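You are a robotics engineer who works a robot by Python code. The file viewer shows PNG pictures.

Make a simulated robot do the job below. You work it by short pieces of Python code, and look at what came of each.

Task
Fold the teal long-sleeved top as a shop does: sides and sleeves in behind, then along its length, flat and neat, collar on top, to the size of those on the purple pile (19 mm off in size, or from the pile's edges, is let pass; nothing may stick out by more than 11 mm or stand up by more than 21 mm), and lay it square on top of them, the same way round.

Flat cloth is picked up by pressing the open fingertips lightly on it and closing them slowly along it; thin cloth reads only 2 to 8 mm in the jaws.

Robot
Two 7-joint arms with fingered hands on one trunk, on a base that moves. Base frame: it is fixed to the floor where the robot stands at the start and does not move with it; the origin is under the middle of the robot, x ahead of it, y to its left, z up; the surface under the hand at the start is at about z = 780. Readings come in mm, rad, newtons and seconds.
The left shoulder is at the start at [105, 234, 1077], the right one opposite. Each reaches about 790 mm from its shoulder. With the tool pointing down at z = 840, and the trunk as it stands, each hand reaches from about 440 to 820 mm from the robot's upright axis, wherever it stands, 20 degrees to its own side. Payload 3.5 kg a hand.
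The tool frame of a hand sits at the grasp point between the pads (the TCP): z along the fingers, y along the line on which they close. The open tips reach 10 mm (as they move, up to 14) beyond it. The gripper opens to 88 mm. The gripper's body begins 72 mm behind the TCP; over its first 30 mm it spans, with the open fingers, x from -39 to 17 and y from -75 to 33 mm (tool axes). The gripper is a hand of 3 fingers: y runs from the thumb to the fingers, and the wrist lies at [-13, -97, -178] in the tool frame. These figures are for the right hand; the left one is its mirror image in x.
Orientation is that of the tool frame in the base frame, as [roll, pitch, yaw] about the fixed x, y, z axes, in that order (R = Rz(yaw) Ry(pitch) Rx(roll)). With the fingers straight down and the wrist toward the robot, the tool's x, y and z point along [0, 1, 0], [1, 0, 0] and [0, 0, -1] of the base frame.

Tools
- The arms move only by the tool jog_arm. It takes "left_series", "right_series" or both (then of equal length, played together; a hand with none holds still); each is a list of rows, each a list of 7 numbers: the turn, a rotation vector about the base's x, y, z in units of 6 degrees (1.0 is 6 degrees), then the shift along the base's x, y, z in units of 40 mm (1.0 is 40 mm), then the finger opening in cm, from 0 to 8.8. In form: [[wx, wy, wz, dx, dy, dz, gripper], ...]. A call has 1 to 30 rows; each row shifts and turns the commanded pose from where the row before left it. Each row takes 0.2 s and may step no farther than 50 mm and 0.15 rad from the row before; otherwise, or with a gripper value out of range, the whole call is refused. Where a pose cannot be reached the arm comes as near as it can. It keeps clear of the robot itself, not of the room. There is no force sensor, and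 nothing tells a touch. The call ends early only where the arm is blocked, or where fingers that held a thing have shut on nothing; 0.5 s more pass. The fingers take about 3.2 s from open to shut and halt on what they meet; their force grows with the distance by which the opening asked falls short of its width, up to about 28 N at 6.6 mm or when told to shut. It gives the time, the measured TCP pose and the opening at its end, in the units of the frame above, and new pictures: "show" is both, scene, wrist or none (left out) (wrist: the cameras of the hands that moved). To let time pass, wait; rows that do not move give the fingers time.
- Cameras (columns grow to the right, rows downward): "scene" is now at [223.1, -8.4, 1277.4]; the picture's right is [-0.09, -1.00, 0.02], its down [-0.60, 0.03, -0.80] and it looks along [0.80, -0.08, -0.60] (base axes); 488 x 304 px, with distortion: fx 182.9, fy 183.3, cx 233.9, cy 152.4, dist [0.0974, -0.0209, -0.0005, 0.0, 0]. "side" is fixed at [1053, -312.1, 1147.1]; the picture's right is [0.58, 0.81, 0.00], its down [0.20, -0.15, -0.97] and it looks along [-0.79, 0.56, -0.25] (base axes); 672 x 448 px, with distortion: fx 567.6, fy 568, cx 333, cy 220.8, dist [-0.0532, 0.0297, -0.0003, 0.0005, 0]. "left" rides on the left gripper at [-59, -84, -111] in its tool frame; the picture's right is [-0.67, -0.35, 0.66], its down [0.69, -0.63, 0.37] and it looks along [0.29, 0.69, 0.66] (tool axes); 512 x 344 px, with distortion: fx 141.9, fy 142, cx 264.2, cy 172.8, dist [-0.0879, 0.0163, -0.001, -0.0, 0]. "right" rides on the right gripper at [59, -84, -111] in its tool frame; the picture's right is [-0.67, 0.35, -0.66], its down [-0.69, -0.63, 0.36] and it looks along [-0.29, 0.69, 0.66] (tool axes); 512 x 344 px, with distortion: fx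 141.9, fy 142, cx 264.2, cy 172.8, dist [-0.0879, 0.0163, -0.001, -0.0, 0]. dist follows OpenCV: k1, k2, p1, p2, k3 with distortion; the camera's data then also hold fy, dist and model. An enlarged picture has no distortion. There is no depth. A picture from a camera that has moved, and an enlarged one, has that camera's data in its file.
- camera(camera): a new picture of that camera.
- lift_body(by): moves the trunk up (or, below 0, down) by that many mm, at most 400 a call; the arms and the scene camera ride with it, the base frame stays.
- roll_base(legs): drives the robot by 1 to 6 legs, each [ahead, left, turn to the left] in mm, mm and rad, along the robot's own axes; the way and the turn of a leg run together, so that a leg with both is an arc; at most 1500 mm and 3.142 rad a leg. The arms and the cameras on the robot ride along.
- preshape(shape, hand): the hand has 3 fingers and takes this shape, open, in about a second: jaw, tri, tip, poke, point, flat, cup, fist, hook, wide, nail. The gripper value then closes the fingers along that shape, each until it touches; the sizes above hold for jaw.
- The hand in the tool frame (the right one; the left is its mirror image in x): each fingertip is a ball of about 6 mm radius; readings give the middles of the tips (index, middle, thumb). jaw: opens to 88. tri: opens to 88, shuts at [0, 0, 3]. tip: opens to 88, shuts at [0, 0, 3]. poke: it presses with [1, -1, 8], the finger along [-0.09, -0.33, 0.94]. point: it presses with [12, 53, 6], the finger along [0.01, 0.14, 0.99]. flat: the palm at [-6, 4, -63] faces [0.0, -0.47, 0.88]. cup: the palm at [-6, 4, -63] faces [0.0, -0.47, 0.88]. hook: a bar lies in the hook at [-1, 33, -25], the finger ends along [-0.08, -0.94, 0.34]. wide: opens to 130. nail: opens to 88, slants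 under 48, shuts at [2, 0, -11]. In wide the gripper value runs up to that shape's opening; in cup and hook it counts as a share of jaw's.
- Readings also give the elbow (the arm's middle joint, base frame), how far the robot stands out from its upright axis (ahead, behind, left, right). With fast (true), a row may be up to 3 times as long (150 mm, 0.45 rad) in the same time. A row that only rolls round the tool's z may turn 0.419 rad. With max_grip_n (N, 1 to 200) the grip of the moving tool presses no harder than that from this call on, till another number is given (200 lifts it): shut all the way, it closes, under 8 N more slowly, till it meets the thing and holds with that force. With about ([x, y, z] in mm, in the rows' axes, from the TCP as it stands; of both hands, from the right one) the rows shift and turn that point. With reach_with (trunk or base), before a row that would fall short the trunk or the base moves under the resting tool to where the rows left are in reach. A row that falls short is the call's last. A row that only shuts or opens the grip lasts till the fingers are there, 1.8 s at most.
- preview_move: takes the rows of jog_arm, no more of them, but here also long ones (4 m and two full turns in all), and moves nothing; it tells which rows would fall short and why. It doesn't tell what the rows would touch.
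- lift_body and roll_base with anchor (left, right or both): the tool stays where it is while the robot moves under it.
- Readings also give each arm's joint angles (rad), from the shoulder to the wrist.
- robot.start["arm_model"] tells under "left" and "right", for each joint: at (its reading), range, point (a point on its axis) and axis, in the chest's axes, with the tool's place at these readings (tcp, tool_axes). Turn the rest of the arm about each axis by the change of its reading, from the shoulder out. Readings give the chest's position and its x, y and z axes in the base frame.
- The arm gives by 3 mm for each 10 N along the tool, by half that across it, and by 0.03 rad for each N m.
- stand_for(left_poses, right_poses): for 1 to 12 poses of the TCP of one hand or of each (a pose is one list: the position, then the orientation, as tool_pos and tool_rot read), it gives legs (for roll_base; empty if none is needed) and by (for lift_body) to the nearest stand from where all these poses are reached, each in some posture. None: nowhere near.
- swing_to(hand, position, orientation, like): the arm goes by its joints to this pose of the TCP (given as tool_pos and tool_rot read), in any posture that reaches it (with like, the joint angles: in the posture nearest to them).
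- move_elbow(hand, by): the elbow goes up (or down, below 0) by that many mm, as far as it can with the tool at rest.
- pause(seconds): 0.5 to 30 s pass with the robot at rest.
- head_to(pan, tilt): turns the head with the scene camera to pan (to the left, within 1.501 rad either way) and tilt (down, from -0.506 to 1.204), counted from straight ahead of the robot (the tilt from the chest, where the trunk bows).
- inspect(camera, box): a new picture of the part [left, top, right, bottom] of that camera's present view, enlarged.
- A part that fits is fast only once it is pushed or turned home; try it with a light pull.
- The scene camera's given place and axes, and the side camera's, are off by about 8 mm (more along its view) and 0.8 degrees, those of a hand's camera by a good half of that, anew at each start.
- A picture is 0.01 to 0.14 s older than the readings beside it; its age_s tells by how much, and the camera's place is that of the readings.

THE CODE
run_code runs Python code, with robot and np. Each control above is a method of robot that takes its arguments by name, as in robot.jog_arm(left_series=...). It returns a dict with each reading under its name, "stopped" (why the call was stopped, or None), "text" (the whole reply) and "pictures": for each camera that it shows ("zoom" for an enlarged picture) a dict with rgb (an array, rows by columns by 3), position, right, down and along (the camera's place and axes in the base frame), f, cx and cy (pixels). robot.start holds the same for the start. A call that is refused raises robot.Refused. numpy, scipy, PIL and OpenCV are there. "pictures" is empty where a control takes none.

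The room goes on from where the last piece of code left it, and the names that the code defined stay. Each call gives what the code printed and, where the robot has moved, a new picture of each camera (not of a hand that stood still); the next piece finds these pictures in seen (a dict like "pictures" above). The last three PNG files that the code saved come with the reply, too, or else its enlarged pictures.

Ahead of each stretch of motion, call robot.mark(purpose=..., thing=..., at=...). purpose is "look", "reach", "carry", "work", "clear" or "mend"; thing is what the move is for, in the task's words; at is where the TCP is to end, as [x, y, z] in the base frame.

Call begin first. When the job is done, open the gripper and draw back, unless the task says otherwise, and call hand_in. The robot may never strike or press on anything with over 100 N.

Request:
begin()

```text
The code runs in /workdir/runs/start0.
t: 0.0
left_tool_pos: [429.3, 266.9, 1130.4]
left_tool_rot: [-3.14, 0.002, 1.571]
left_width: 87.8
left_shape: jaw
left_fingertips: [[-5.1, 48.9, 2.0], [9.6, 49.9, 3.4], [-0.5, -49.7, 0.7]]
left_joint angles: [1.689, 1.649, -0.593, 2.168, 2.402, -2.091, 1.709]
left_elbow: [209.0, 501.0, 1173.0]
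right_tool_pos: [432.8, -83.7, 1059.4]
right_tool_rot: [-3.14, 0.0, 1.571]
right_width: 87.5
right_shape: jaw
right_fingertips: [[4.8, 48.7, 1.7], [-9.3, 49.7, 3.2], [0.0, -49.5, 1.2]]
right_joint angles: [2.18, 1.124, -1.248, 2.248, -2.262, 1.937, -2.15]
right_elbow: [323.0, -384.0, 1228.0]
trunk travel left (down, up): [-152.0, 302.0]
robot x, y, heading: [-0.5, 0.1, -0.0]
stands out: [500.0, 230.0, 570.0, 440.0]
chest position: [45.7, 0.7, 1069.5]
chest axes: [[0.9703, -0.0002, -0.2417], [0.0, 1.0, -0.0007], [0.2417, 0.0007, 0.9703]]
head pan, tilt: [-0.091, 0.396]
at 0 s; pictures: scene, right, left, side
```

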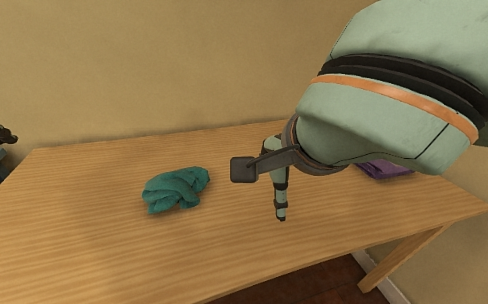

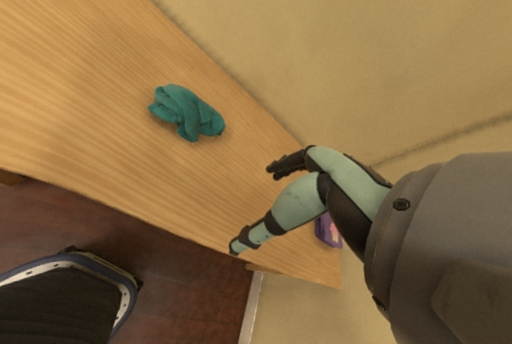

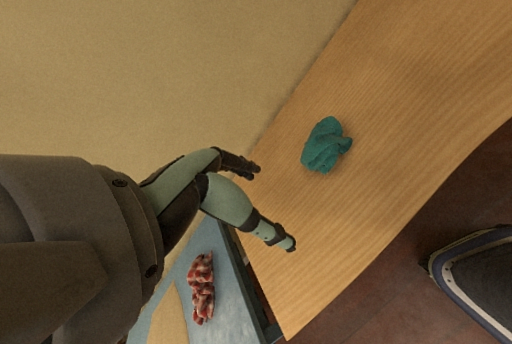

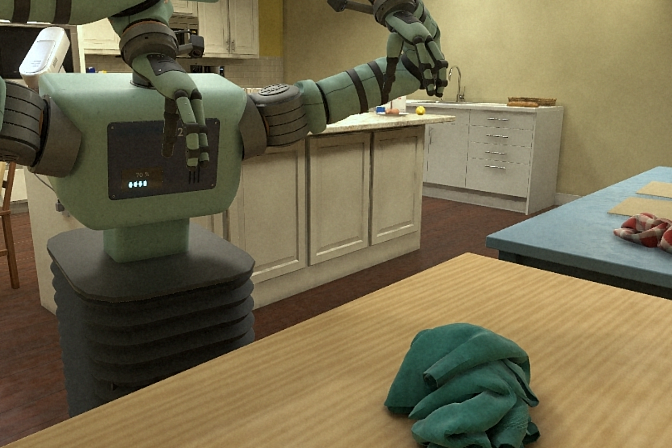

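```python
import json
s=robot.start
print(s.keys())
print(s['text'][:3000])
print(json.dumps(s['arm_model'],default=str)[:3000])
for k,v in s['pictures'].items():
    print(k,{a:(b if a!='rgb' else b.shape) for a,b in v.items()})
r=robot.inspect(camera='scene',box=[120,150,230,230])
r=robot.inspect(camera='side',box=[360,300,570,448])
r=robot.inspect(camera='scene',box=[330,130,440,210])
```

```text
dict_keys(['stopped', 'text', 't', 'left_tool_pos', 'left_tool_rot', 'left_width', 'left_shape', 'left_fingertips', 'left_joint angles', 'left_elbow', 'right_tool_pos', 'right_tool_rot', 'right_width', 'right_shape', 'right_fingertips', 'right_joint angles', 'right_elbow', 'trunk travel left (down, up)', 'robot x, y, heading', 'stands out', 'chest position', 'chest axes', 'head pan, tilt', 'pictures', 'arm_model'])
t: 0.0
left_tool_pos: [429.3, 266.9, 1130.4]
left_tool_rot: [-3.14, 0.002, 1.571]
left_width: 87.8
left_shape: jaw
left_fingertips: [[-5.1, 48.9, 2.0], [9.6, 49.9, 3.4], [-0.5, -49.7, 0.7]]
left_joint angles: [1.689, 1.649, -0.593, 2.168, 2.402, -2.091, 1.709]
left_elbow: [209.0, 501.0, 1173.0]
right_tool_pos: [432.8, -83.7, 1059.4]
right_tool_rot: [-3.14, 0.0, 1.571]
right_width: 87.5
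right_shape: jaw
right_fingertips: [[4.8, 48.7, 1.7], [-9.3, 49.7, 3.2], [0.0, -49.5, 1.2]]
right_joint angles: [2.18, 1.124, -1.248, 2.248, -2.262, 1.937, -2.15]
right_elbow: [323.0, -384.0, 1228.0]
trunk travel left (down, up): [-152.0, 302.0]
robot x, y, heading: [-0.5, 0.1, -0.0]
stands out: [500.0, 230.0, 570.0, 440.0]
chest position: [45.7, 0.7, 1069.5]
chest axes: [[0.9703, -0.0002, -0.2417], [0.0, 1.0, -0.0007], [0.2417, 0.0007, 0.9703]]
head pan, tilt: [-0.091, 0.396]
{"left": {"at": [1.6893, 1.64934, -0.59411, 2.16752, 2.4007, -2.09056, 1.7092], "range": [[-1.15192, 2.96706], [-0.40143, 2.56563], [-2.56563, 2.56563], [0.03491, 2.51327], [-2.86234, 2.86234], [-2.86234, 2.86234], [-3.00197, 3.00197]], "point": [[36.1, 172.3, 0.7], [55.8, 233.1, 22.0], [75.4, 316.6, 50.4], [133.8, 500.4, 140.2], [168.4, 440.0, 206.2], [215.7, 278.0, 302.6], [258.5, 278.0, 268.0]], "axis": [[0.0012, -0.9551, -0.2961], [-0.1215, -0.2941, 0.948], [-0.2168, -0.9242, -0.3145], [0.8707, -0.0374, -0.4905], [-0.2433, 0.8338, -0.4955], [-0.9279, 0.119, -0.3534], [-0.7783, -0.0006, 0.6279]], "slides": [false, false, false, false, false, false, false], "tcp": [353.0, 265.4, 153.7], "tool_axes": [[-0.0006, 1.0, 0.0003], [0.9699, 0.0005, 0.2437], [0.2437, 0.0004, -0.9699]]}, "right": {"at": [2.18079, 1.12347, -1.24808, 2.24886, -2.2623, 1.93714, -2.14955], "range": [[-1.15192, 2.96706], [-0.40143, 2.56563], [-2.56563, 2.56563], [0.03491, 2.51327], [-2.86234, 2.86234], [-2.86234, 2.86234], [-3.00197, 3.00197]], "point": [[36.1, -173.7, 0.4], [52.4, -231.9, 30.4], [102.5, -284.8, 83.7], [230.7, -384.9, 220.8], [245.9, -292.1, 239.6], [236.8, -98.0, 234.3], [279.6, -97.9, 199.7]], "axis": [[-0.0009, -0.9555, 0.2949], [0.5755, -0.2416, -0.7813], [0.5552, -0.586, 0.5902], [-0.7362, -0.0161, 0.6765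], [-0.0469, 0.9985, -0.0273], [-0.0672, 0.4738, -0.8781], [0.7777, 0.0009, -0.6286]], "slides": [false, false, false, false, false, false, false], "tcp": [374.0, -85.1, 85.3], "tool_axes": [[-0.0009, 1.0, 0.0003], [0.9701, 0.0008, 0.2428], [0.2428, 0.0005, -0.9701]]}}
scene {'position': array([ 223.1,   -8.4, 1277.4]), 'right': array([-0.0874, -0.9959,  0.0225]), 'down': array([-0.5952,  0.0342, -0.8028]), 'along': array([ 0.7988, -0.0836, -0.5958]), 'f': 182.9, 'cx': 233.9, 'cy': 152.4, 'fy': 183.3, 'dist': array([ 0.0974, -0.0209, -0.0005,  0.    ,  0.    ]), 'model': 'radial', 'age_s': 0.098, 'rgb': (304, 488, 3)}
right {'position': array([ 348.7,  -22.4, 1171. ]), 'right': array([ 0.3506, -0.6701,  0.6543]), 'down': array([-0.6293, -0.686 , -0.3653]), 'along': array([ 0.6935, -0.2837, -0.6622]), 'f': 141.9, 'cx': 264.2, 'cy': 172.8, 'fy': 142.0, 'dist': array([-0.0879,  0.0163, -0.001 , -0.    ,  0.    ]), 'model': 'radial', 'age_s': 0.098, 'rgb': (344, 512, 3)}
left {'position': array([ 345.3,  207.8, 1241.3]), 'right': array([-0.3485, -0.6696, -0.6559]), 'down': array([-0.6304,  0.6853, -0.3648]), 'along': array([ 0.6937,  0.2863, -0.6609]), 'f': 141.9, 'cx': 264.2, 'cy': 172.8, 'fy': 142.0, 'dist': array([-0.0879,  0.0163, -0.001 , -0.    ,  0.    ]), 'model': 'radial', 'age_s': 0.101, 'rgb': (344, 512, 3)}
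side {'position': array([1053. , -312.1, 1147.1]), 'right': array([0.5819, 0.8132, 0.    ]), 'down': array([ 0.2038, -0.1458, -0.9681]), 'along': array([-0.7873,  0.5634, -0.2506]), 'f': 567.6, 'cx': 333.0, 'cy': 220.8, 'fy': 568.0, 'dist': array([-0.0532,  0.0297, -0.0003,  0.0005,  0.    ]), 'model': 'radial', 'age_s': 0.1, 'rgb': (448, 672, 3)}
at 0 s; pictures: 002_zoom.png, 003_zoom.png, 004_zoom.png
```

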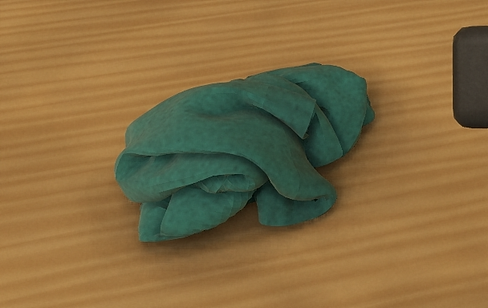

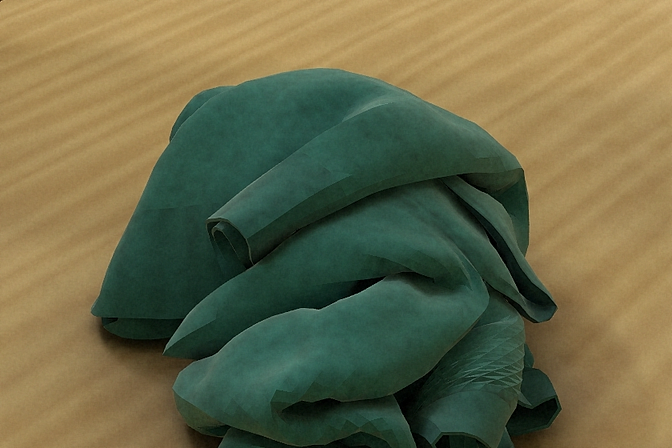

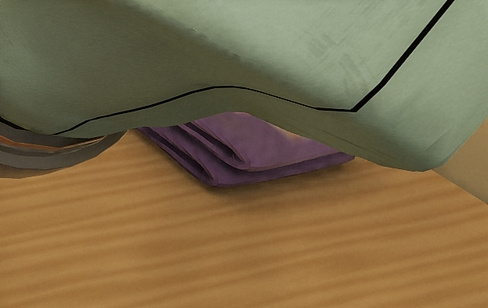

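```python
import cv2, numpy as np
from PIL import Image, ImageDraw
from scipy.spatial.transform import Rotation as Rot
np.set_printoptions(precision=1,suppress=True)
def K(c): return np.array([[c['f'],0,c['cx']],[0,c.get('fy',c['f']),c['cy']],[0,0,1.]])
def D(c):
    d=c.get('dist',None)
    return np.zeros(5) if d is None else np.array(d,float)
def Rc(c):
    M=np.array([c['right'],c['down'],c['along']],float)
    u,s_,vt=np.linalg.svd(M); return u@vt
def proj(c,P):
    P=np.atleast_2d(np.array(P,float))
    q=(P-c['position'])@Rc(c).T
    x=q[:,0]/q[:,2];y=q[:,1]/q[:,2]
    k1,k2,p1,p2,k3=D(c)
    r2=x*x+y*y
    f=1+k1*r2+k2*r2**2+k3*r2**3
    xd=x*f+2*p1*x*y+p2*(r2+2*x*x); yd=y*f+p1*(r2+2*y*y)+2*p2*x*y
    uv=np.stack([c['f']*xd+c['cx'],c.get('fy',c['f'])*yd+c['cy']],1)
    uv[(q[:,2]<=1)|(r2>(5.5 if c['f']<150 else 2.6))]=-1e4
    return uv
def ray(c,uv):
    uv=np.atleast_2d(np.array(uv,float))
    n=cv2.undistortPointsIter(uv.reshape(-1,1,2),K(c),D(c),None,None,(3,100,1e-9)).reshape(-1,2)
    d=np.c_[n,np.ones(len(n))]@Rc(c)
    return d/np.linalg.norm(d,axis=1,keepdims=True)
def bp(c,uv,z=780):
    d=ray(c,uv); t=(z-c['position'][2])/d[:,2]
    return c['position']+d*t[:,None]
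def tri(obs):
    A=np.zeros((3,3));b=np.zeros(3)
    for c,uv in obs:
        d=ray(c,uv)[0];M=np.eye(3)-np.outer(d,d);A+=M;b+=M@c['position']
    P=np.linalg.solve(A,b)
    return P,[float(np.linalg.norm(np.cross(P-c['position'],ray(c,uv)[0]))) for c,uv in obs]
def ortho(cs,x0,x1,y0,y1,z=780,sc=1.0,name='o.png',grid=50,pts=None):
    if isinstance(cs,dict): cs=[cs]
    W=int((y1-y0)*sc);H=int((x1-x0)*sc)
    yy=y1-(np.arange(W)+.5)/sc; xx=x1-(np.arange(H)+.5)/sc
    X,Y=np.meshgrid(xx,yy,indexing='ij')
    out=np.zeros((H,W,3),np.uint8)
    for c in cs:
        uv=proj(c,np.c_[X.ravel(),Y.ravel(),np.full(X.size,z)]).astype(np.float32)
        u=uv[:,0].reshape(H,W);v=uv[:,1].reshape(H,W)
        im=cv2.remap(np.ascontiguousarray(c['rgb']),u,v,cv2.INTER_CUBIC)
        h,w=c['rgb'].shape[:2]
        m=(u>=0)&(v>=0)&(u<=w-1)&(v<=h-1)
        out[m]=im[m]
    raw=out.copy()
    I=Image.fromarray(out);dr=ImageDraw.Draw(I,'RGBA')
    if grid:
        for x in range(int(np.ceil(x0/grid)*grid),int(x1)+1,grid):
            r=(x1-x)*sc;dr.line([(0,r),(W,r)],fill=(255,255,255,60));dr.text((2,r-11),str(x),fill=(255,255,0,255))
        for y in range(int(np.ceil(y0/grid)*grid),int(y1)+1,grid):
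            cc=(y1-y)*sc;dr.line([(cc,0),(cc,H)],fill=(255,255,255,60));dr.text((cc+2,2),str(y),fill=(255,255,0,255))
    if pts is not None:
        for p in pts:
            cc=(y1-p[1])*sc;r=(x1-p[0])*sc;dr.ellipse([cc-3,r-3,cc+3,r+3],fill=(255,0,0,255))
    if name: I.save(name)
    return raw
P0=robot.start['pictures']
ortho(P0['scene'],200,1200,-1100,1100,sc=0.5,name='o1.png',grid=100)
ortho(P0['right'],200,1200,-1100,1100,sc=0.5,name='o2.png',grid=100)
ortho(P0['left'],200,1200,-1100,1100,sc=0.5,name='o3.png',grid=100)
```

```text
at 0 s; pictures: o1.png, o2.png, o3.png
```

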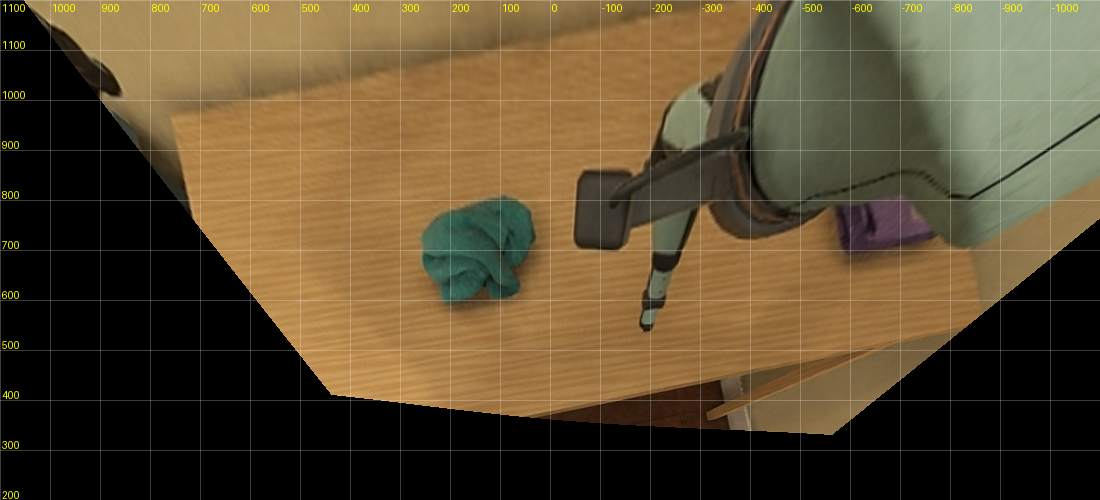

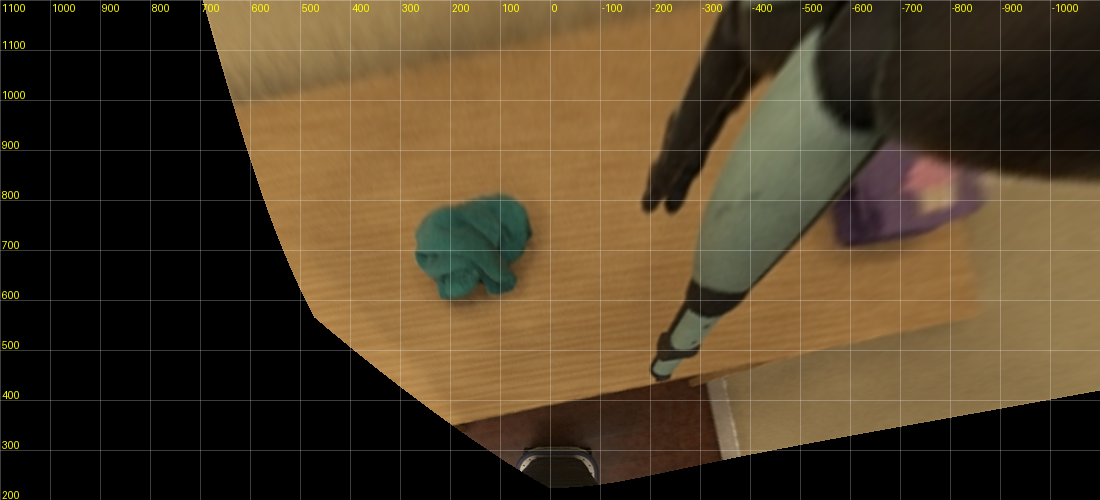

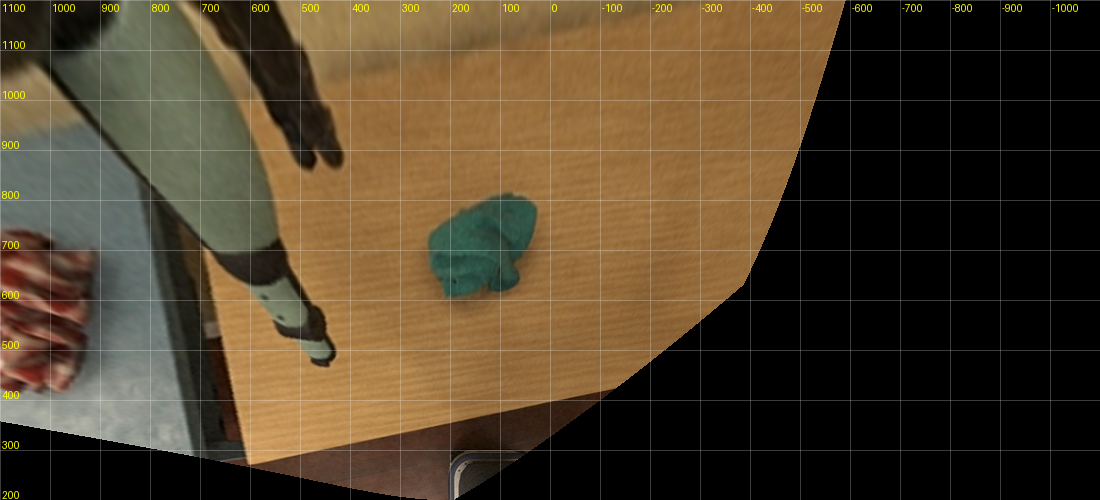

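```python
import time
def Z(cam,box,name=None,up=1.0,gain=1.0):
    c=robot.inspect(camera=cam,box=[int(b) for b in box])['pictures']['zoom']
    if name:
        im=np.clip(c['rgb'].astype(float)*gain,0,255).astype(np.uint8)
        if up!=1: im=cv2.resize(im,None,fx=up,fy=up,interpolation=cv2.INTER_CUBIC)
        Image.fromarray(im).save(name)
    return c
z1=Z('scene',[137,162,217,218],'a.png',2,1.4)
z2=Z('right',[143,78,233,148],'b.png',2,1.4)
z3=Z('left',[285,108,375,178],'c.png',2,1.4)
print({a:(b if a!='rgb' else b.shape) for a,b in z1.items()})
```

```text
{'position': array([ 223.1,   -8.4, 1277.4]), 'right': array([-0.1, -1. ,  0. ]), 'down': array([-0.6,  0. , -0.8]), 'along': array([ 0.8, -0.1, -0.6]), 'f': 1020.9, 'cx': 554.3, 'cy': -52.6, 'age_s': 0.098, 'rgb': (308, 488, 3)}
at 0 s; pictures: a.png, b.png, c.png
```

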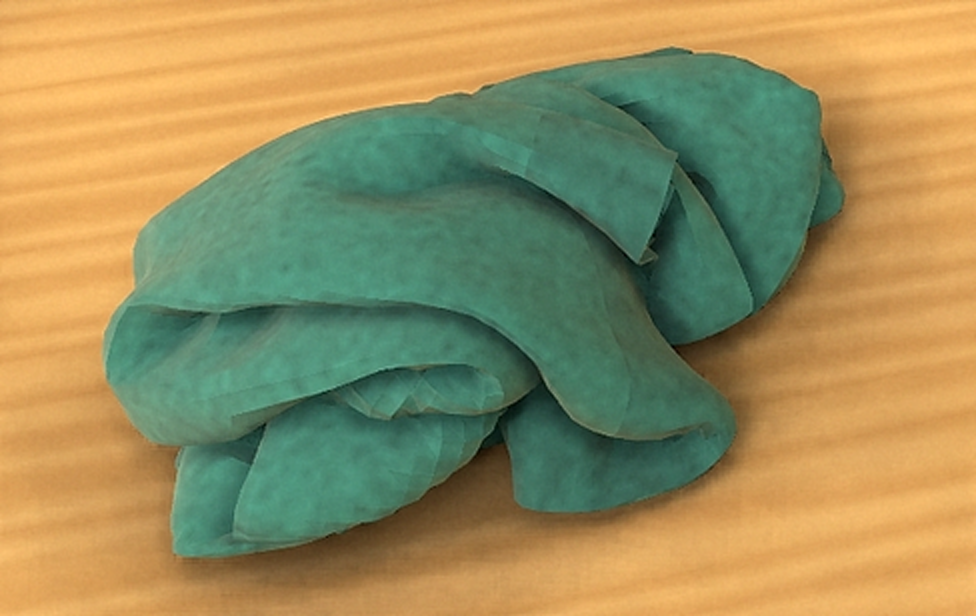

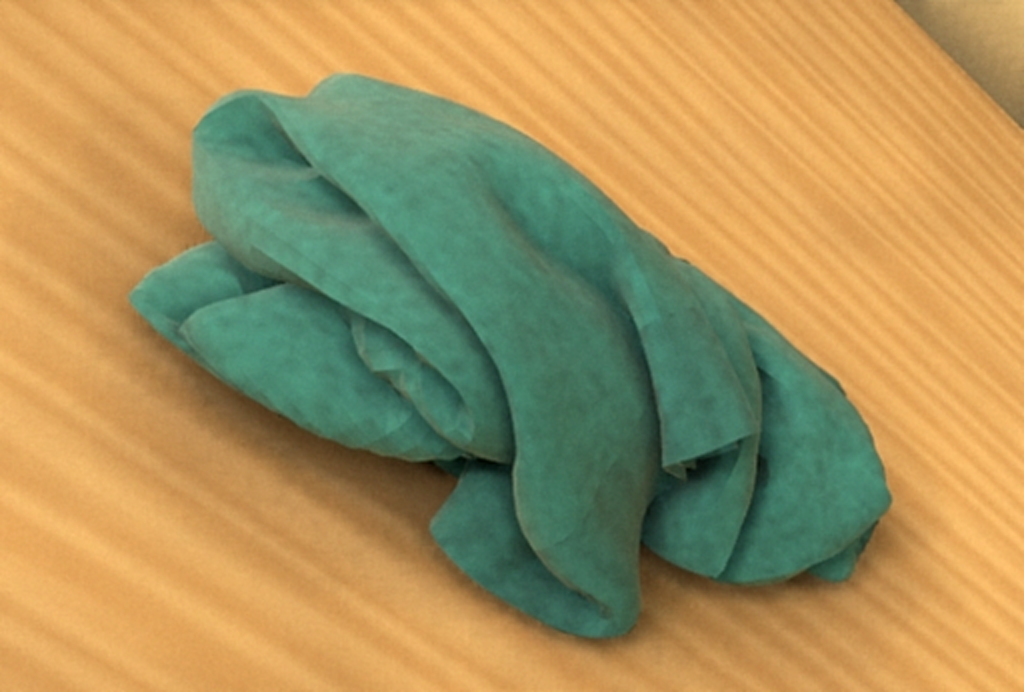

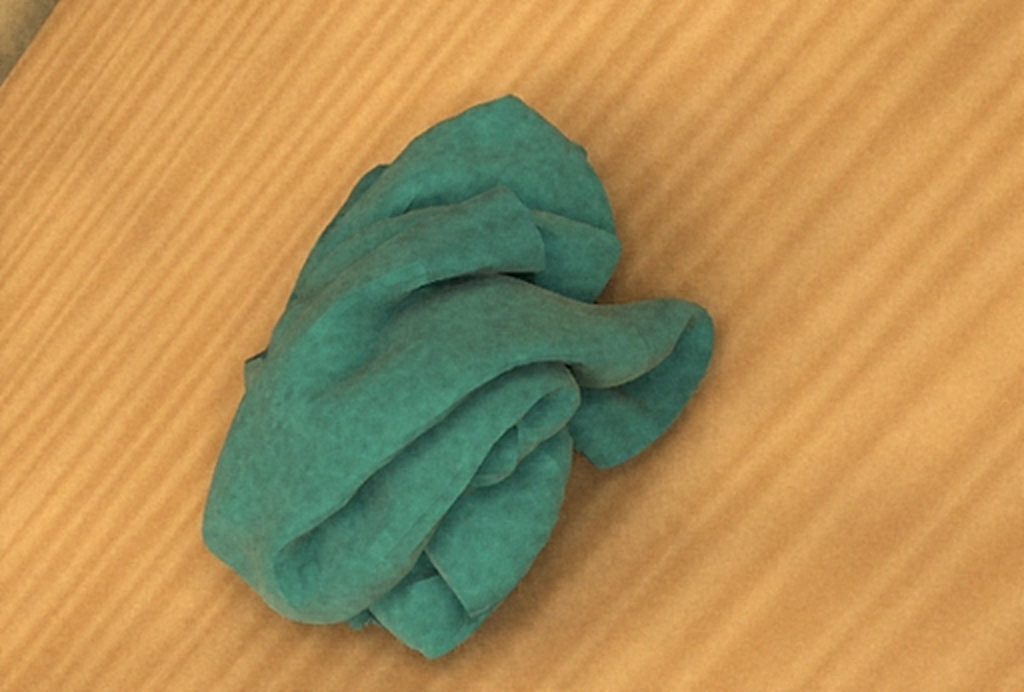

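```python
h=lambda u,v:((u+.5)/2-.5,(v+.5)/2-.5)
print('A',tri([(z1,h(678,153)),(z2,h(757,433)),(z3,h(502,186))]))
print('B',tri([(z1,h(642,263)),(z2,h(663,468)),(z3,h(542,272))]))
print('C',tri([(z1,h(176,555)),(z2,h(130,297)),(z3,h(433,657))]))
print('D',tri([(z1,h(518,503)),(z2,h(431,525)),(z3,h(600,469))]))
print('E',tri([(z1,h(752,310)),(z2,h(720,575)),(z3,h(620,250))]))
print('F',tri([(z1,h(530,150)),(z2,h(655,320)),(z3,h(415,265))]))
z4=Z('side',[375,315,555,448],'a.png',1.6,1.8)
z5=Z('right',[295,200,365,260],'b.png',2,1.2)
z6=Z('side',[430,330,530,410],'c.png',1.6,1.8)
```

```text
A (array([695.7,  77.3, 835.3]), [4.421358659937298, 2.906091038696613, 2.922778729780804])
B (array([671.3,  88.8, 814. ]), [5.2591789926904475, 3.5228546066866864, 2.943229892291353])
C (array([599. , 212. , 783.5]), [5.67063337002566, 2.47381610789534, 3.9914678989671546])
D (array([620.1, 123.7, 770.2]), [5.712263249769774, 2.9870668549334085, 4.040132170919802])
E (array([681.9,  58.1, 779.5]), [5.258368833258868, 4.017110682457797, 1.6569176528881786])
F (array([685.6, 118.8, 848.5]), [4.104638434977138, 2.5493335730443794, 3.2337352679945934])
at 0 s; pictures: a.png, b.png, c.png
```

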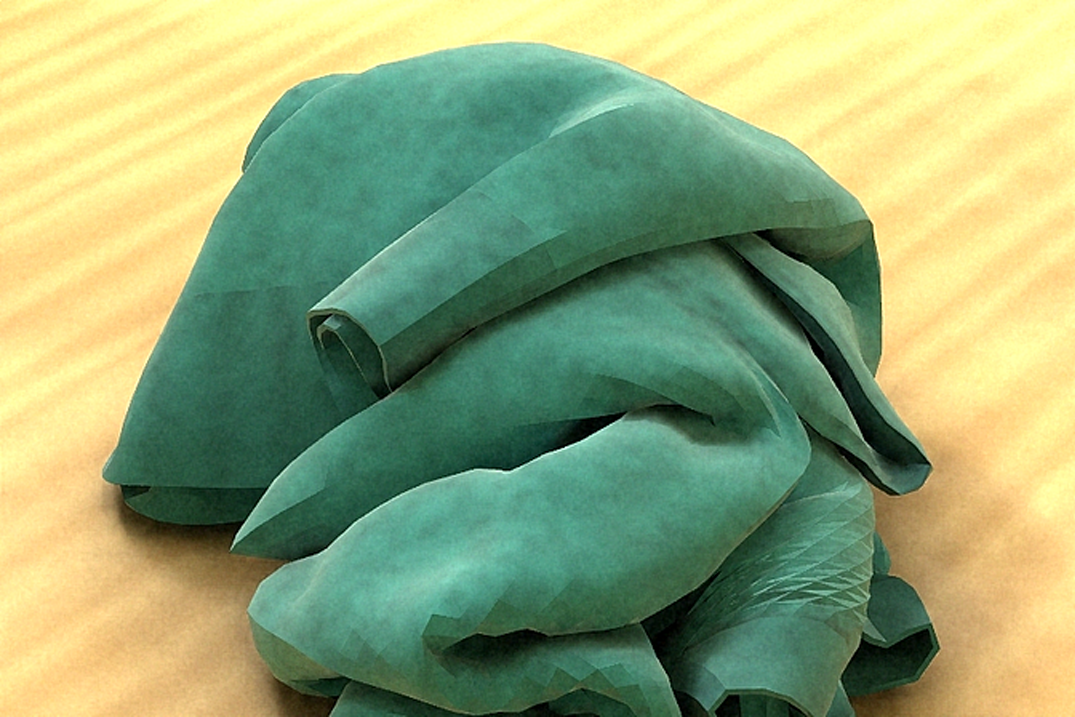

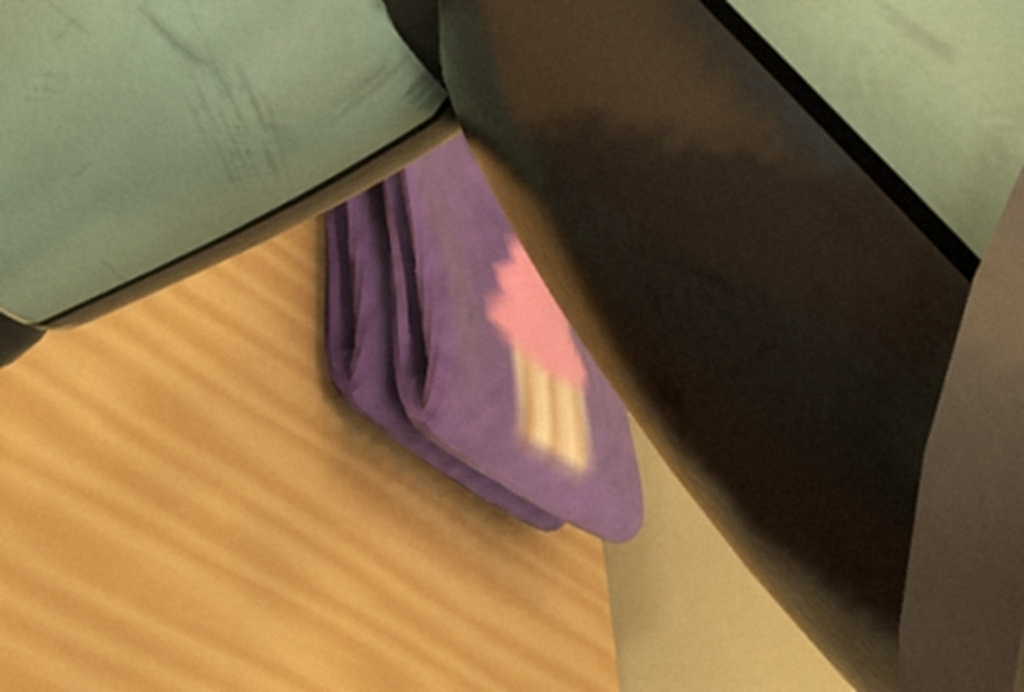

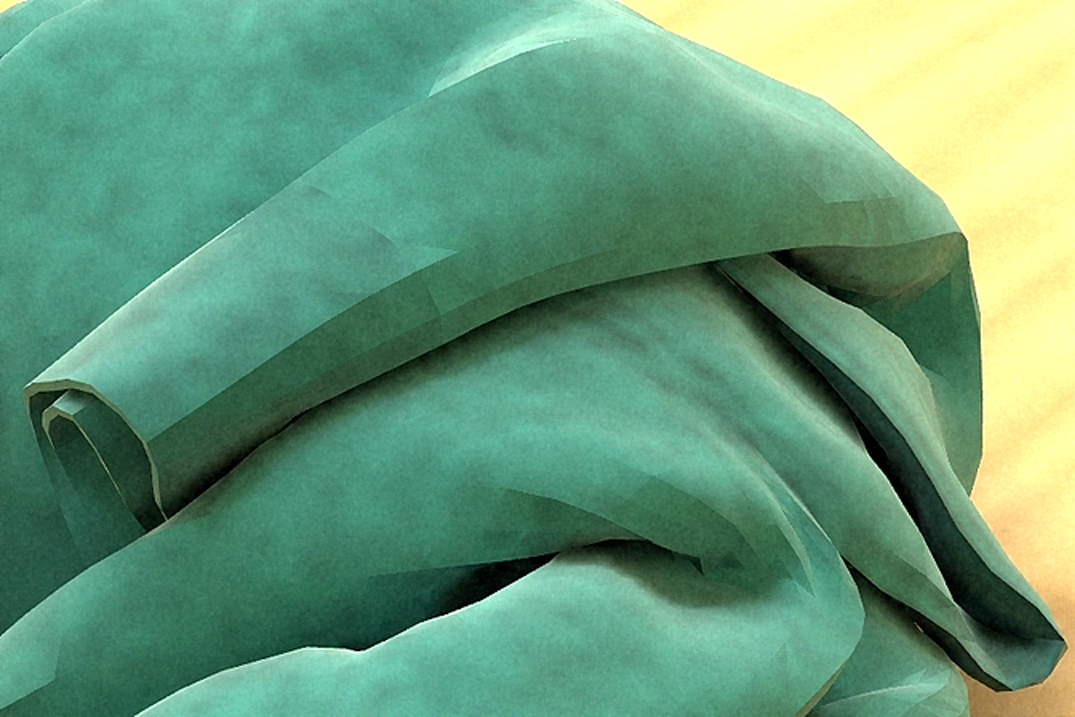

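```python
AM=robot.start['arm_model']
TH=0.203
RT=Rot.from_euler('z',TH).as_matrix()   # table frame -> base
def T2B(p): return np.array(p,float)@RT.T
def B2T(p): return np.array(p,float)@RT
def camT(c):
    c=dict(c)
    for k in ('position','right','down','along'): c[k]=B2T(c[k])
    return c
def fk(hand,q,allpts=False):
    m=AM[hand];R=np.eye(3);t=np.zeros(3);pts=[];axs=[]
    for i in range(7):
        a=np.array(m['axis'][i]);a=a/np.linalg.norm(a);p=np.array(m['point'][i])
        pts.append(R@p+t);axs.append(R@a)
        Ri=Rot.from_rotvec(a*(q[i]-m['at'][i])).as_matrix()
        t=R@(p-Ri@p)+t;R=R@Ri
    P=R@np.array(m['tcp'])+t;Q=R@np.array(m['tool_axes']).T
    return (P,Q,np.array(pts),np.array(axs)) if allpts else (P,Q)
def ik(hand,P,Q,q0,chest,n=150):
    cp,ca=chest
    Pc=ca@(np.array(P)-cp);Qc=ca@Q
    rg=np.array(AM[hand]['range']);q=np.array(q0,float)
    for it in range(n):
        p,r,pts,axs=fk(hand,q,True)
        e=np.r_[(Pc-p)/300,Rot.from_matrix(Qc@r.T).as_rotvec()]
        if np.linalg.norm(e)<1e-3: break
        J=np.r_[np.cross(axs,p-pts).T/300,axs.T]
        w=np.clip(np.minimum(q-rg[:,0],rg[:,1]-q)/0.3,0.05,1)
        dq=w*(J.T@np.linalg.solve((J*w)@J.T+1e-3*np.eye(6),e))
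        dq*=min(1,0.3/np.abs(dq).max())
        q=np.clip(q+dq,rg[:,0],rg[:,1])
    return q,np.linalg.norm(e[:3])*300,np.linalg.norm(e[3:])
R0=np.array([[0,1,0],[1,0,0],[0,0,-1.]]).T
def ori(yaw=0,tilt=0,side=0):
    # table frame. yaw about z (deg); tilt: fingers swing toward tool +y (forward); side: about tool y
    return Rot.from_euler('z',yaw,degrees=True).as_matrix()@Rot.from_euler('y',-tilt,degrees=True).as_matrix()@Rot.from_euler('x',side,degrees=True).as_matrix()@R0
st=robot.start
chest0=(np.array(st['chest position']),np.array(st['chest axes']))
for yaw in (-90,-45,0,45,90,135):
    print('yaw',yaw)
    for x in (400,500,600,700,800,860):
        row=[]
        for y in (150,0,-150,-300,-450):
            q,ep,er=ik('right',[x,y,785],ori(yaw),st['right_joint angles'],chest0)
            row.append('%4.0f/%.2f'%(ep,er))
        print(x,row)
zs=z6
print(tri([(z1,h(678,153)),(z2,h(757,433)),(z3,h(502,186)),(z6,(135/1.6,420/1.6))]))
print(tri([(z1,h(642,263)),(z2,h(663,468)),(z3,h(542,272)),(z6,(25/1.6,392/1.6))]))
```

```text
yaw -90
400 ['   0/0.00', '   0/0.00', '   0/0.00', '   0/0.00', '   0/0.00']
500 ['  78/0.10', '   0/0.00', '   0/0.00', '   0/0.00', '   0/0.00']
600 ['  83/0.20', '   4/0.01', '   0/0.00', '   0/0.00', '   0/0.00']
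700 [' 126/0.27', '  66/0.13', '  24/0.04', '   3/0.01', '  11/0.02']
800 [' 194/0.30', ' 140/0.19', ' 103/0.12', '  84/0.10', ' 105/0.06']
860 [' 255/0.23', ' 191/0.21', ' 154/0.16', ' 135/0.15', ' 148/0.14']
yaw -45
400 ['   0/0.00', '   0/0.00', '   0/0.00', '   0/0.00', '   0/0.00']
500 ['   0/0.00', '   0/0.00', '   0/0.00', '   0/0.00', '   0/0.00']
600 ['  24/0.03', '   0/0.00', '   0/0.00', '   0/0.00', '   0/0.00']
700 ['  94/0.07', '  12/0.02', '   0/0.00', '   0/0.00', '   0/0.00']
800 [' 173/0.11', '  99/0.07', '  47/0.05', '  34/0.04', '  62/0.05']
860 [' 221/0.11', ' 133/0.14', ' 100/0.09', '  89/0.07', ' 122/0.07']
yaw 0
400 ['   0/0.00', '   0/0.00', '  27/0.19', '   8/0.05', '   0/0.00']
500 ['   0/0.00', '   0/0.00', '   0/0.00', '   0/0.00', '   0/0.00']
600 ['   0/0.00', '   0/0.00', '   0/0.00', '   0/0.00', '   0/0.00']
700 ['  38/0.04', '   0/0.00', '   0/0.00', '   0/0.00', '   9/0.23']
800 [' 113/0.09', '  55/0.04', '  20/0.02', '  24/0.15', '  48/0.64']
860 [' 181/0.09', ' 116/0.07', '  76/0.11', '  76/0.13', ' 102/0.39']
yaw 45
400 ['   0/0.00', '   0/0.00', '   0/0.00', '   0/0.00', ' 149/1.61']
500 ['   0/0.00', '   0/0.00', '   0/0.00', '  20/0.04', '  34/1.37']
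600 ['   0/0.00', '   0/0.00', '   2/0.04', '  28/0.73', '  49/1.50']
700 ['  32/0.37', '  15/0.40', '  24/0.65', '  40/1.19', '  56/1.78']
800 [' 101/0.61', '  61/0.89', '  54/1.16', '  68/1.49', ' 107/1.74']
860 [' 155/0.44', ' 115/0.73', '  95/1.23', ' 111/1.54', ' 148/1.73']
yaw 90
400 ['   1/0.02', '   0/0.00', '   0/0.00', '  60/1.63', '  77/2.36']
500 ['  19/0.69', '  30/0.78', '  47/1.28', '  63/1.86', '  69/2.63']
600 ['  45/1.38', '  47/1.41', '  56/1.73', '  62/2.28', '  66/2.75']
700 ['  85/1.64', '  62/1.88', '  61/2.15', '  75/2.45', ' 128/2.71']
800 [' 152/1.81', ' 127/2.03', ' 125/2.26', ' 149/2.49', ' 212/2.52']
860 [' 211/1.75', ' 175/2.02', ' 170/2.23', ' 195/2.47', ' 294/2.58']
yaw 135
400 ['  57/1.72', '  60/1.71', '  71/2.01', '  86/2.53', '   0/0.00']
500 ['  57/2.28', '  68/2.28', '  77/2.50', '   0/0.00', '   0/0.00']
600 ['  96/2.44', '  66/2.68', '   0/0.00', '   5/0.01', '  38/0.11']
700 [' 172/2.61', ' 144/2.77', '  65/0.16', '  73/0.19', ' 102/0.28']
800 [' 301/2.84', ' 229/2.87', ' 137/0.32', ' 142/0.34', ' 167/0.41']
860 [' 378/2.75', ' 194/0.39', ' 179/0.39', ' 193/0.45', ' 214/0.50']
(array([688.5,  77.2, 843.1]), [5.7783224521000545, 0.6683935778990192, 4.078264462851627, 1.8160481594882567])
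(array([659.4,  88.3, 828.2]), [7.591590687239891, 0.7763340760774106, 5.701248142444002, 2.993180654946545])
at 0 s; pictures: none, as the robot has not moved
```

```python
np.set_printoptions(precision=2,suppress=True,linewidth=160)
rng=np.random.default_rng(0)
def allsol(hand,P,Q,chest,n=40):
    rg=np.array(AM[hand]['range']);S=[]
    for k in range(n):
        q,ep,er=ik(hand,P,Q,rng.uniform(rg[:,0],rg[:,1]),chest,80)
        if ep<1 and er<0.01:
            _,_,pts,_=fk(hand,q,True)
            S.append((q,chest[0]+pts[3]@chest[1],np.minimum(q-rg[:,0],rg[:,1]-q).min()))
    return S
t0=time.time()
for yaw in (0,45,90,-45,-90):
    S=allsol('right',[600,-150,785],ori(yaw),chest0,30)
    print('yaw',yaw,len(S))
    for q,e,m in sorted(S,key=lambda s:(np.sign(s[0][5]),s[1][2]))[::2]: print(q,e.round(),round(m,2))
print(time.time()-t0)
```

```text
yaw 0 11
[ 0.78 -0.05  0.08  1.72  0.48 -1.92  0.73] [ 260. -197.  813.] 0.35
[ 0.78  0.12 -0.07  1.72  0.63 -1.94  0.91] [ 269. -241.  816.] 0.52
[ 2.13  0.77 -2.35  1.74  1.05 -0.69  2.14] [ 382. -305. 1181.] 0.21
[ 1.26  0.91 -1.11  1.75 -2.86  1.45 -2.36] [ 344. -400.  989.] 0.0
[ 1.34  0.94 -1.22  1.75 -2.81  1.39 -2.27] [ 349. -401. 1009.] 0.06
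[ 2.2   0.69 -2.48  1.74 -2.46  0.59 -1.2 ] [ 382. -280. 1195.] 0.09
yaw 45 19
[ 0.85  0.09  0.2   1.58  1.11 -2.02  0.07] [ 287. -235.  828.] 0.49
[ 0.98 -0.22  0.6   1.58  0.81 -2.16 -0.2 ] [ 289. -147.  849.] 0.18
[ 1.71  1.05 -1.79  1.6   1.69 -0.49  0.3 ] [ 356. -401. 1098.] 0.78
[ 1.94  0.96 -2.15  1.6   1.9  -0.24  0.15] [ 368. -369. 1144.] 0.41
[ 2.11  0.83 -2.45  1.59 -2.86 -0.09 -1.27] [ 376. -327. 1177.] 0.0
[ 1.   -0.25  0.64  1.59  2.41  2.16  1.41] [ 290. -140.  853.] 0.16
[ 1.1  -0.35  0.84  1.59  2.27  2.15  1.27] [ 294. -109.  873.] 0.06
[ 0.99  0.79 -0.62  1.59 -2.42  1.31  2.72] [ 312. -398.  924.] 0.29
[ 2.09  0.85 -2.41  1.59 -0.18  0.08  2.22] [ 375. -334. 1172.] 0.16
[ 2.13  0.8  -2.5   1.59  0.68  0.11  1.41] [ 377. -319. 1181.] 0.07
yaw 90 19
[ 1.22 -0.11  0.82  1.17  1.23 -2.72 -0.51] [ 344. -165.  902.] 0.15
[ 1.18  0.73 -0.72  1.17  2.12 -1.59 -0.63] [ 351. -365.  955.] 0.74
[ 1.66  0.9  -1.71  1.18  2.78 -1.05 -1.09] [ 376. -368. 1073.] 0.09
[ 1.71  0.89 -1.8   1.18  2.86 -1.02 -1.15] [ 379. -363. 1083.] 0.0
[ 1.94  0.77 -2.31  1.17 -2.85 -0.94 -1.51] [ 390. -321. 1129.] 0.02
[1.09 0.1  0.39 1.16 2.71 2.52 0.74] [ 338. -224.  881.] 0.16
[ 1.47 -0.23  1.34  1.18  1.65  2.58  0.12] [ 355. -119.  951.] 0.17
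[ 1.32  0.84 -1.04  1.17 -1.61  1.37  1.61] [ 359. -378.  996.] 1.14
[ 2.02 -0.02  2.52  1.16  1.18  1.78  0.25] [ 388. -125. 1094.] 0.05
[ 1.9   0.8  -2.21  1.17 -0.33  0.94  1.2 ] [ 388. -331. 1122.] 0.35
yaw -45 15
[ 0.89 -0.02 -0.12  1.54  0.34 -2.3   1.79] [ 287. -193.  833.] 0.39
[ 0.9  -0.31  0.21  1.54 -0.18 -2.    1.37] [ 263. -118.  842.] 0.09
[ 0.93 -0.4   0.32  1.55 -0.34 -1.89  1.25] [258. -95. 852.] 0.0
[ 1.22  0.61 -0.94  1.56  1.33 -2.31  2.58] [ 362. -328.  944.] 0.42
[ 0.91  0.11 -0.25  1.54  1.9   2.4  -2.97] [ 299. -223.  840.] 0.03
[ 1.14  0.54 -0.8   1.56  2.58  2.39 -2.43] [ 351. -316.  917.] 0.29
[ 1.58  0.75 -1.48  1.57 -2.86  1.91 -1.72] [ 389. -332. 1043.] 0.0
[ 1.82  0.73 -1.83  1.57 -2.53  1.63 -1.46] [ 397. -309. 1102.] 0.33
yaw -90 16
[ 1.16 -0.23  0.26  1.1   0.12 -2.61  2.6 ] [ 318. -121.  891.] 0.17
[ 1.16 -0.26  0.31  1.1   0.01 -2.55  2.53] [ 315. -114.  893.] 0.14
[ 1.25 -0.4   0.62  1.11 -0.47 -2.26  2.25] [306. -79. 910.] 0.0
[ 1.41  0.43 -1.03  1.12  2.04 -2.86 -2.63] [ 389. -261.  974.] 0.0
[ 2.14  0.25 -2.57  1.11  2.63 -1.45  2.86] [ 392. -160. 1145.] 0.0
[ 1.62  0.51 -1.45  1.13 -2.86  2.37 -1.51] [ 403. -263. 1032.] 0.01
[ 2.14 -0.39  2.56  1.11  0.16  1.27 -1.77] [ 328.  -29. 1085.] 0.01
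[ 2.06  0.35 -2.34  1.12 -1.65  1.61 -1.11] [ 400. -191. 1132.] 0.23
1.994985818862915
at 0 s; pictures: none, as the robot has not moved
```

```python
def ik2(hand,P,Q,q0,chest,qref=None,n=120,kn=0.15):
    cp,ca=chest
    Pc=ca@(np.array(P,float)-cp);Qc=ca@Q
    rg=np.array(AM[hand]['range']);q=np.array(q0,float)
    for it in range(n):
        p,r,pts,axs=fk(hand,q,True)
        e=np.r_[(Pc-p)/300,Rot.from_matrix(Qc@r.T).as_rotvec()]
        J=np.r_[np.cross(axs,p-pts).T/300,axs.T]
        Jp=J.T@np.linalg.inv(J@J.T+1e-3*np.eye(6))
        g=np.exp(-(q-rg[:,0])/0.2)-np.exp(-(rg[:,1]-q)/0.2)
        g=g*2
        if qref is not None: g=g+np.array([0.3,0.5,0.5,0,0,0,0])*(qref-q)
        dq=Jp@e+(kn*(np.eye(7)-Jp@J)@g if it<n-15 else 0)
        dq*=min(1,0.25/max(1e-9,np.abs(dq).max()))
        q=np.clip(q+dq,rg[:,0],rg[:,1])
    return q,np.linalg.norm(e[:3])*300,np.linalg.norm(e[3:]),np.minimum(q-rg[:,0],rg[:,1]-q).min(),cp+pts[3]@ca
qB=np.array([1.1,0.7,-0.8,1.7,1.3,-1.7,1.3]);qA=np.array([1.7,1.0,-1.6,1.75,-2.4,1.3,-1.9])
for nm,q0 in (('B',qB),('A',qA)):
  for yaw,tilt,z in ((-90,0,785),(-45,0,785),(0,0,785),(45,0,785),(90,0,785),(0,0,1100),(0,45,1300),(45,60,1400),(0,90,1500),(90,60,900)):
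    row=[]
    for x,y in ((450,50),(450,-150),(450,-400),(650,50),(650,-150),(650,-400)):
        q,ep,er,m,el=ik2('right',[x,y,z],ori(yaw,tilt),q0,chest0,q0,n=60)
        row.append('%4.0f/%.2f m%.1f e%4.0f'%(ep,er,m,el[2]))
    print(nm,yaw,tilt,z,row)
```

```text
B -90 0 785 ['  27/0.30 m0.0 e1154', '  43/0.14 m0.0 e1230', '   8/0.25 m0.0 e1099', '  59/0.18 m0.0 e1037', '   0/0.00 m0.1 e 955', '   0/0.00 m0.4 e 970']
B -45 0 785 ['   0/0.01 m0.0 e1187', '   8/0.26 m0.0 e1109', '   0/0.00 m0.3 e1031', '   1/0.00 m0.2 e1019', '   0/0.00 m0.7 e 943', '   0/0.00 m1.2 e 965']
B 0 0 785 ['   0/0.00 m0.5 e 903', '   0/0.00 m0.2 e 903', '   0/0.00 m0.4 e1115', '   0/0.00 m0.6 e 959', '   0/0.00 m1.0 e 938', '   0/0.00 m1.2 e 978']
B 45 0 785 ['   0/0.00 m0.5 e 894', '   0/0.00 m0.3 e 933', '   0/0.00 m0.7 e1058', '   0/0.00 m0.7 e 960', '   0/0.00 m1.2 e 951', '   0/0.00 m0.8 e 983']
B 90 0 785 ['   0/0.00 m0.8 e 912', '   0/0.00 m0.6 e 940', '   0/0.00 m0.4 e 989', '  10/0.01 m0.0 e1009', '   0/0.00 m0.7 e 979', '  34/0.04 m0.0 e1013']
B 0 0 1100 ['   0/0.00 m0.5 e1210', '   0/0.00 m0.3 e1164', '   0/0.00 m0.5 e1064', '   0/0.00 m0.7 e1152', '   0/0.00 m0.7 e1117', '   0/0.00 m0.9 e1113']
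B 0 45 1300 ['   0/0.00 m0.4 e1290', '   0/0.00 m0.3 e1219', '   0/0.00 m0.5 e1081', '   0/0.00 m0.8 e1189', '   0/0.00 m0.9 e1149', '   0/0.00 m1.1 e1133']
B 45 60 1400 ['   0/0.00 m0.7 e1202', '   0/0.00 m0.6 e1154', '   0/0.00 m0.4 e1132', '   0/0.00 m0.9 e1201', '   0/0.00 m1.0 e1176', '  28/0.02 m0.3 e1263']
B 0 90 1500 ['   0/0.00 m0.7 e1245', '   0/0.00 m0.5 e1203', '   0/0.00 m0.7 e1124', '   0/0.00 m0.7 e1227', '   0/0.00 m1.0 e1184', '   0/0.00 m1.1 e1166']
B 90 60 900 ['   0/0.00 m0.5 e 844', '   0/0.00 m0.2 e 821', ' 368/2.18 m0.0 e1223', '   0/0.00 m0.2 e 975', '   6/0.00 m0.0 e 972', ' 100/0.46 m0.0 e1002']
A -90 0 785 ['   0/0.00 m0.5 e1077', '   0/0.00 m0.5 e1105', '   0/0.00 m0.3 e1126', '  56/0.10 m0.3 e1031', '   0/0.00 m0.5 e1051', '   0/0.00 m0.5 e1070']
A -45 0 785 ['   0/0.00 m0.5 e1108', '   0/0.00 m0.3 e1146', '   0/0.00 m0.0 e1127', '   1/0.00 m0.2 e1020', '   0/0.00 m0.4 e1091', '   0/0.00 m0.5 e1092']
A 0 0 785 ['   0/0.00 m0.3 e1140', '  13/0.08 m0.0 e1153', '   0/0.00 m0.2 e1137', '   0/0.00 m0.5 e1066', '   0/0.00 m0.4 e1087', '   0/0.00 m0.3 e1095']
A 45 0 785 ['   0/0.00 m0.2 e1084', '   0/0.00 m0.3 e1091', '  36/1.12 m0.0 e1076', '   2/0.05 m0.0 e1068', '  14/0.45 m0.0 e1062', '  55/1.86 m0.0 e1014']
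A 90 0 785 ['  18/0.55 m0.0 e1083', '  39/1.20 m0.0 e1034', '  73/2.27 m0.0 e1016', '  48/1.96 m0.0 e1020', '  53/2.20 m0.0 e1016', ' 130/2.67 m0.0 e1027']
A 0 0 1100 ['   0/0.00 m0.6 e1271', '   0/0.00 m0.3 e1234', '   3/0.11 m0.0 e1176', '   0/0.00 m0.4 e1226', '   0/0.00 m0.3 e1231', '   9/0.28 m0.0 e1218']
A 0 45 1300 ['   0/0.00 m0.2 e1350', '   0/0.00 m0.3 e1274', '   0/0.00 m0.1 e1166', '   0/0.00 m0.3 e1301', '   0/0.00 m0.3 e1270', '   0/0.00 m0.2 e1217']
A 45 60 1400 ['   0/0.00 m0.5 e1288', '   0/0.00 m0.1 e1221', '  36/1.12 m0.0 e1194', '   0/0.00 m0.1 e1267', '  19/0.58 m0.0 e1196', '  42/1.63 m0.0 e1246']
A 0 90 1500 [' 131/0.33 m0.0 e1371', '  70/0.28 m0.0 e1314', '   0/0.00 m0.3 e1186', '   0/0.00 m0.0 e1334', '  84/0.36 m0.0 e1361', '   0/0.00 m0.1 e1192']
A 90 60 900 ['   0/0.00 m0.5 e1025', '   0/0.00 m0.6 e1075', '   0/0.00 m0.4 e1059', '   0/0.00 m0.3 e 992', '   4/0.01 m0.2 e 983', '  89/0.30 m0.0 e 983']
at 0 s; pictures: none, as the robot has not moved
```

```python
ST={'r':robot.start}
def upd(r):
    ST['r']=r;return r
def pose(hand):
    r=ST['r'];return B2T(r[hand+'_tool_pos']),RT.T@Rot.from_euler('xyz',r[hand+'_tool_rot']).as_matrix()
def chestT():
    r=ST['r'];return B2T(r['chest position']),np.array(r['chest axes'])@RT
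def rpyB(Q): return Rot.from_matrix(RT@Q).as_euler('xyz').tolist()
def mark(purpose,thing,at): robot.mark(purpose=purpose,thing=thing,at=[float(round(a,1)) for a in T2B(at)])
def rep(r=None):
    r=r or ST['r']
    print('t',r['t'],'stopped',r['stopped'])
    for hd in ('left','right'):
        p,Q=pose(hd)
        print(hd,p.round(1),'y',Q[:,1].round(2),'z',Q[:,2].round(2),'w',r[hd+'_width'],'q',np.array(r[hd+'_joint angles']).round(2),'el',B2T(r[hd+'_elbow']).round())
MIR=np.array([1,1,1,1,-1,-1,-1])
print(fk('right',qB)[0],fk('left',qB*MIR)[0])
print('cuff in T',B2T([688,77,841]),B2T([662,88,826]),B2T([682,119,853]))
mark('reach','teal top',[688,-40,900])
r=upd(robot.roll_base(legs=[[60,0,0.203]]))
print(r['text'])
rep()
```

```text
[ 575.46 -105.93 -155.6 ] [360.56 -20.88 -46.53]
cuff in T [689.4  -63.29 841.  ] [666.15 -47.27 826.  ] [691.99 -20.94 853.  ]
t: 1.8
left_tool_pos: [425.0, 354.2, 1130.9]
left_tool_rot: [-3.14, 0.002, 1.775]
left_width: 87.8
left_shape: jaw
left_fingertips: [[-5.1, 48.9, 2.0], [9.6, 49.9, 3.4], [-0.5, -49.7, 0.7]]
left_joint angles: [1.691, 1.649, -0.595, 2.166, 2.403, -2.093, 1.71]
left_elbow: [162.0, 539.0, 1173.0]
right_tool_pos: [499.6, 11.6, 1059.2]
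right_tool_rot: [-3.138, 0.002, 1.777]
right_width: 87.8
right_shape: jaw
right_fingertips: [[4.8, 48.7, 1.7], [-9.3, 49.7, 3.2], [0.0, -49.5, 1.2]]
right_joint angles: [2.182, 1.124, -1.248, 2.25, -2.262, 1.937, -2.15]
right_elbow: [453.0, -305.0, 1228.0]
trunk travel left (down, up): [-152.0, 302.0]
robot x, y, heading: [58.9, 5.5, 0.203]
stands out: [500.0, 260.0, 570.0, 440.0]
chest position: [103.7, 15.9, 1069.5]
chest axes: [[0.9502, 0.1968, -0.2417], [-0.203, 0.9792, -0.0008], [0.2365, 0.0498, 0.9703]]
head pan, tilt: [-0.091, 0.396]
t 1.8 stopped None
left [ 487.7  261.2 1130.9] y [ 1.  0. -0.] z [-0. -0. -1.] w 87.8 q [ 1.69  1.65 -0.6   2.17  2.4  -2.09  1.71] el [ 267.  495. 1173.]
right [ 491.7  -89.4 1059.2] y [ 1.  0. -0.] z [-0. -0. -1.] w 87.8 q [ 2.18  1.12 -1.25  2.25 -2.26  1.94 -2.15] el [ 382. -390. 1228.]
at 2 s; pictures: scene, right, left, side
```

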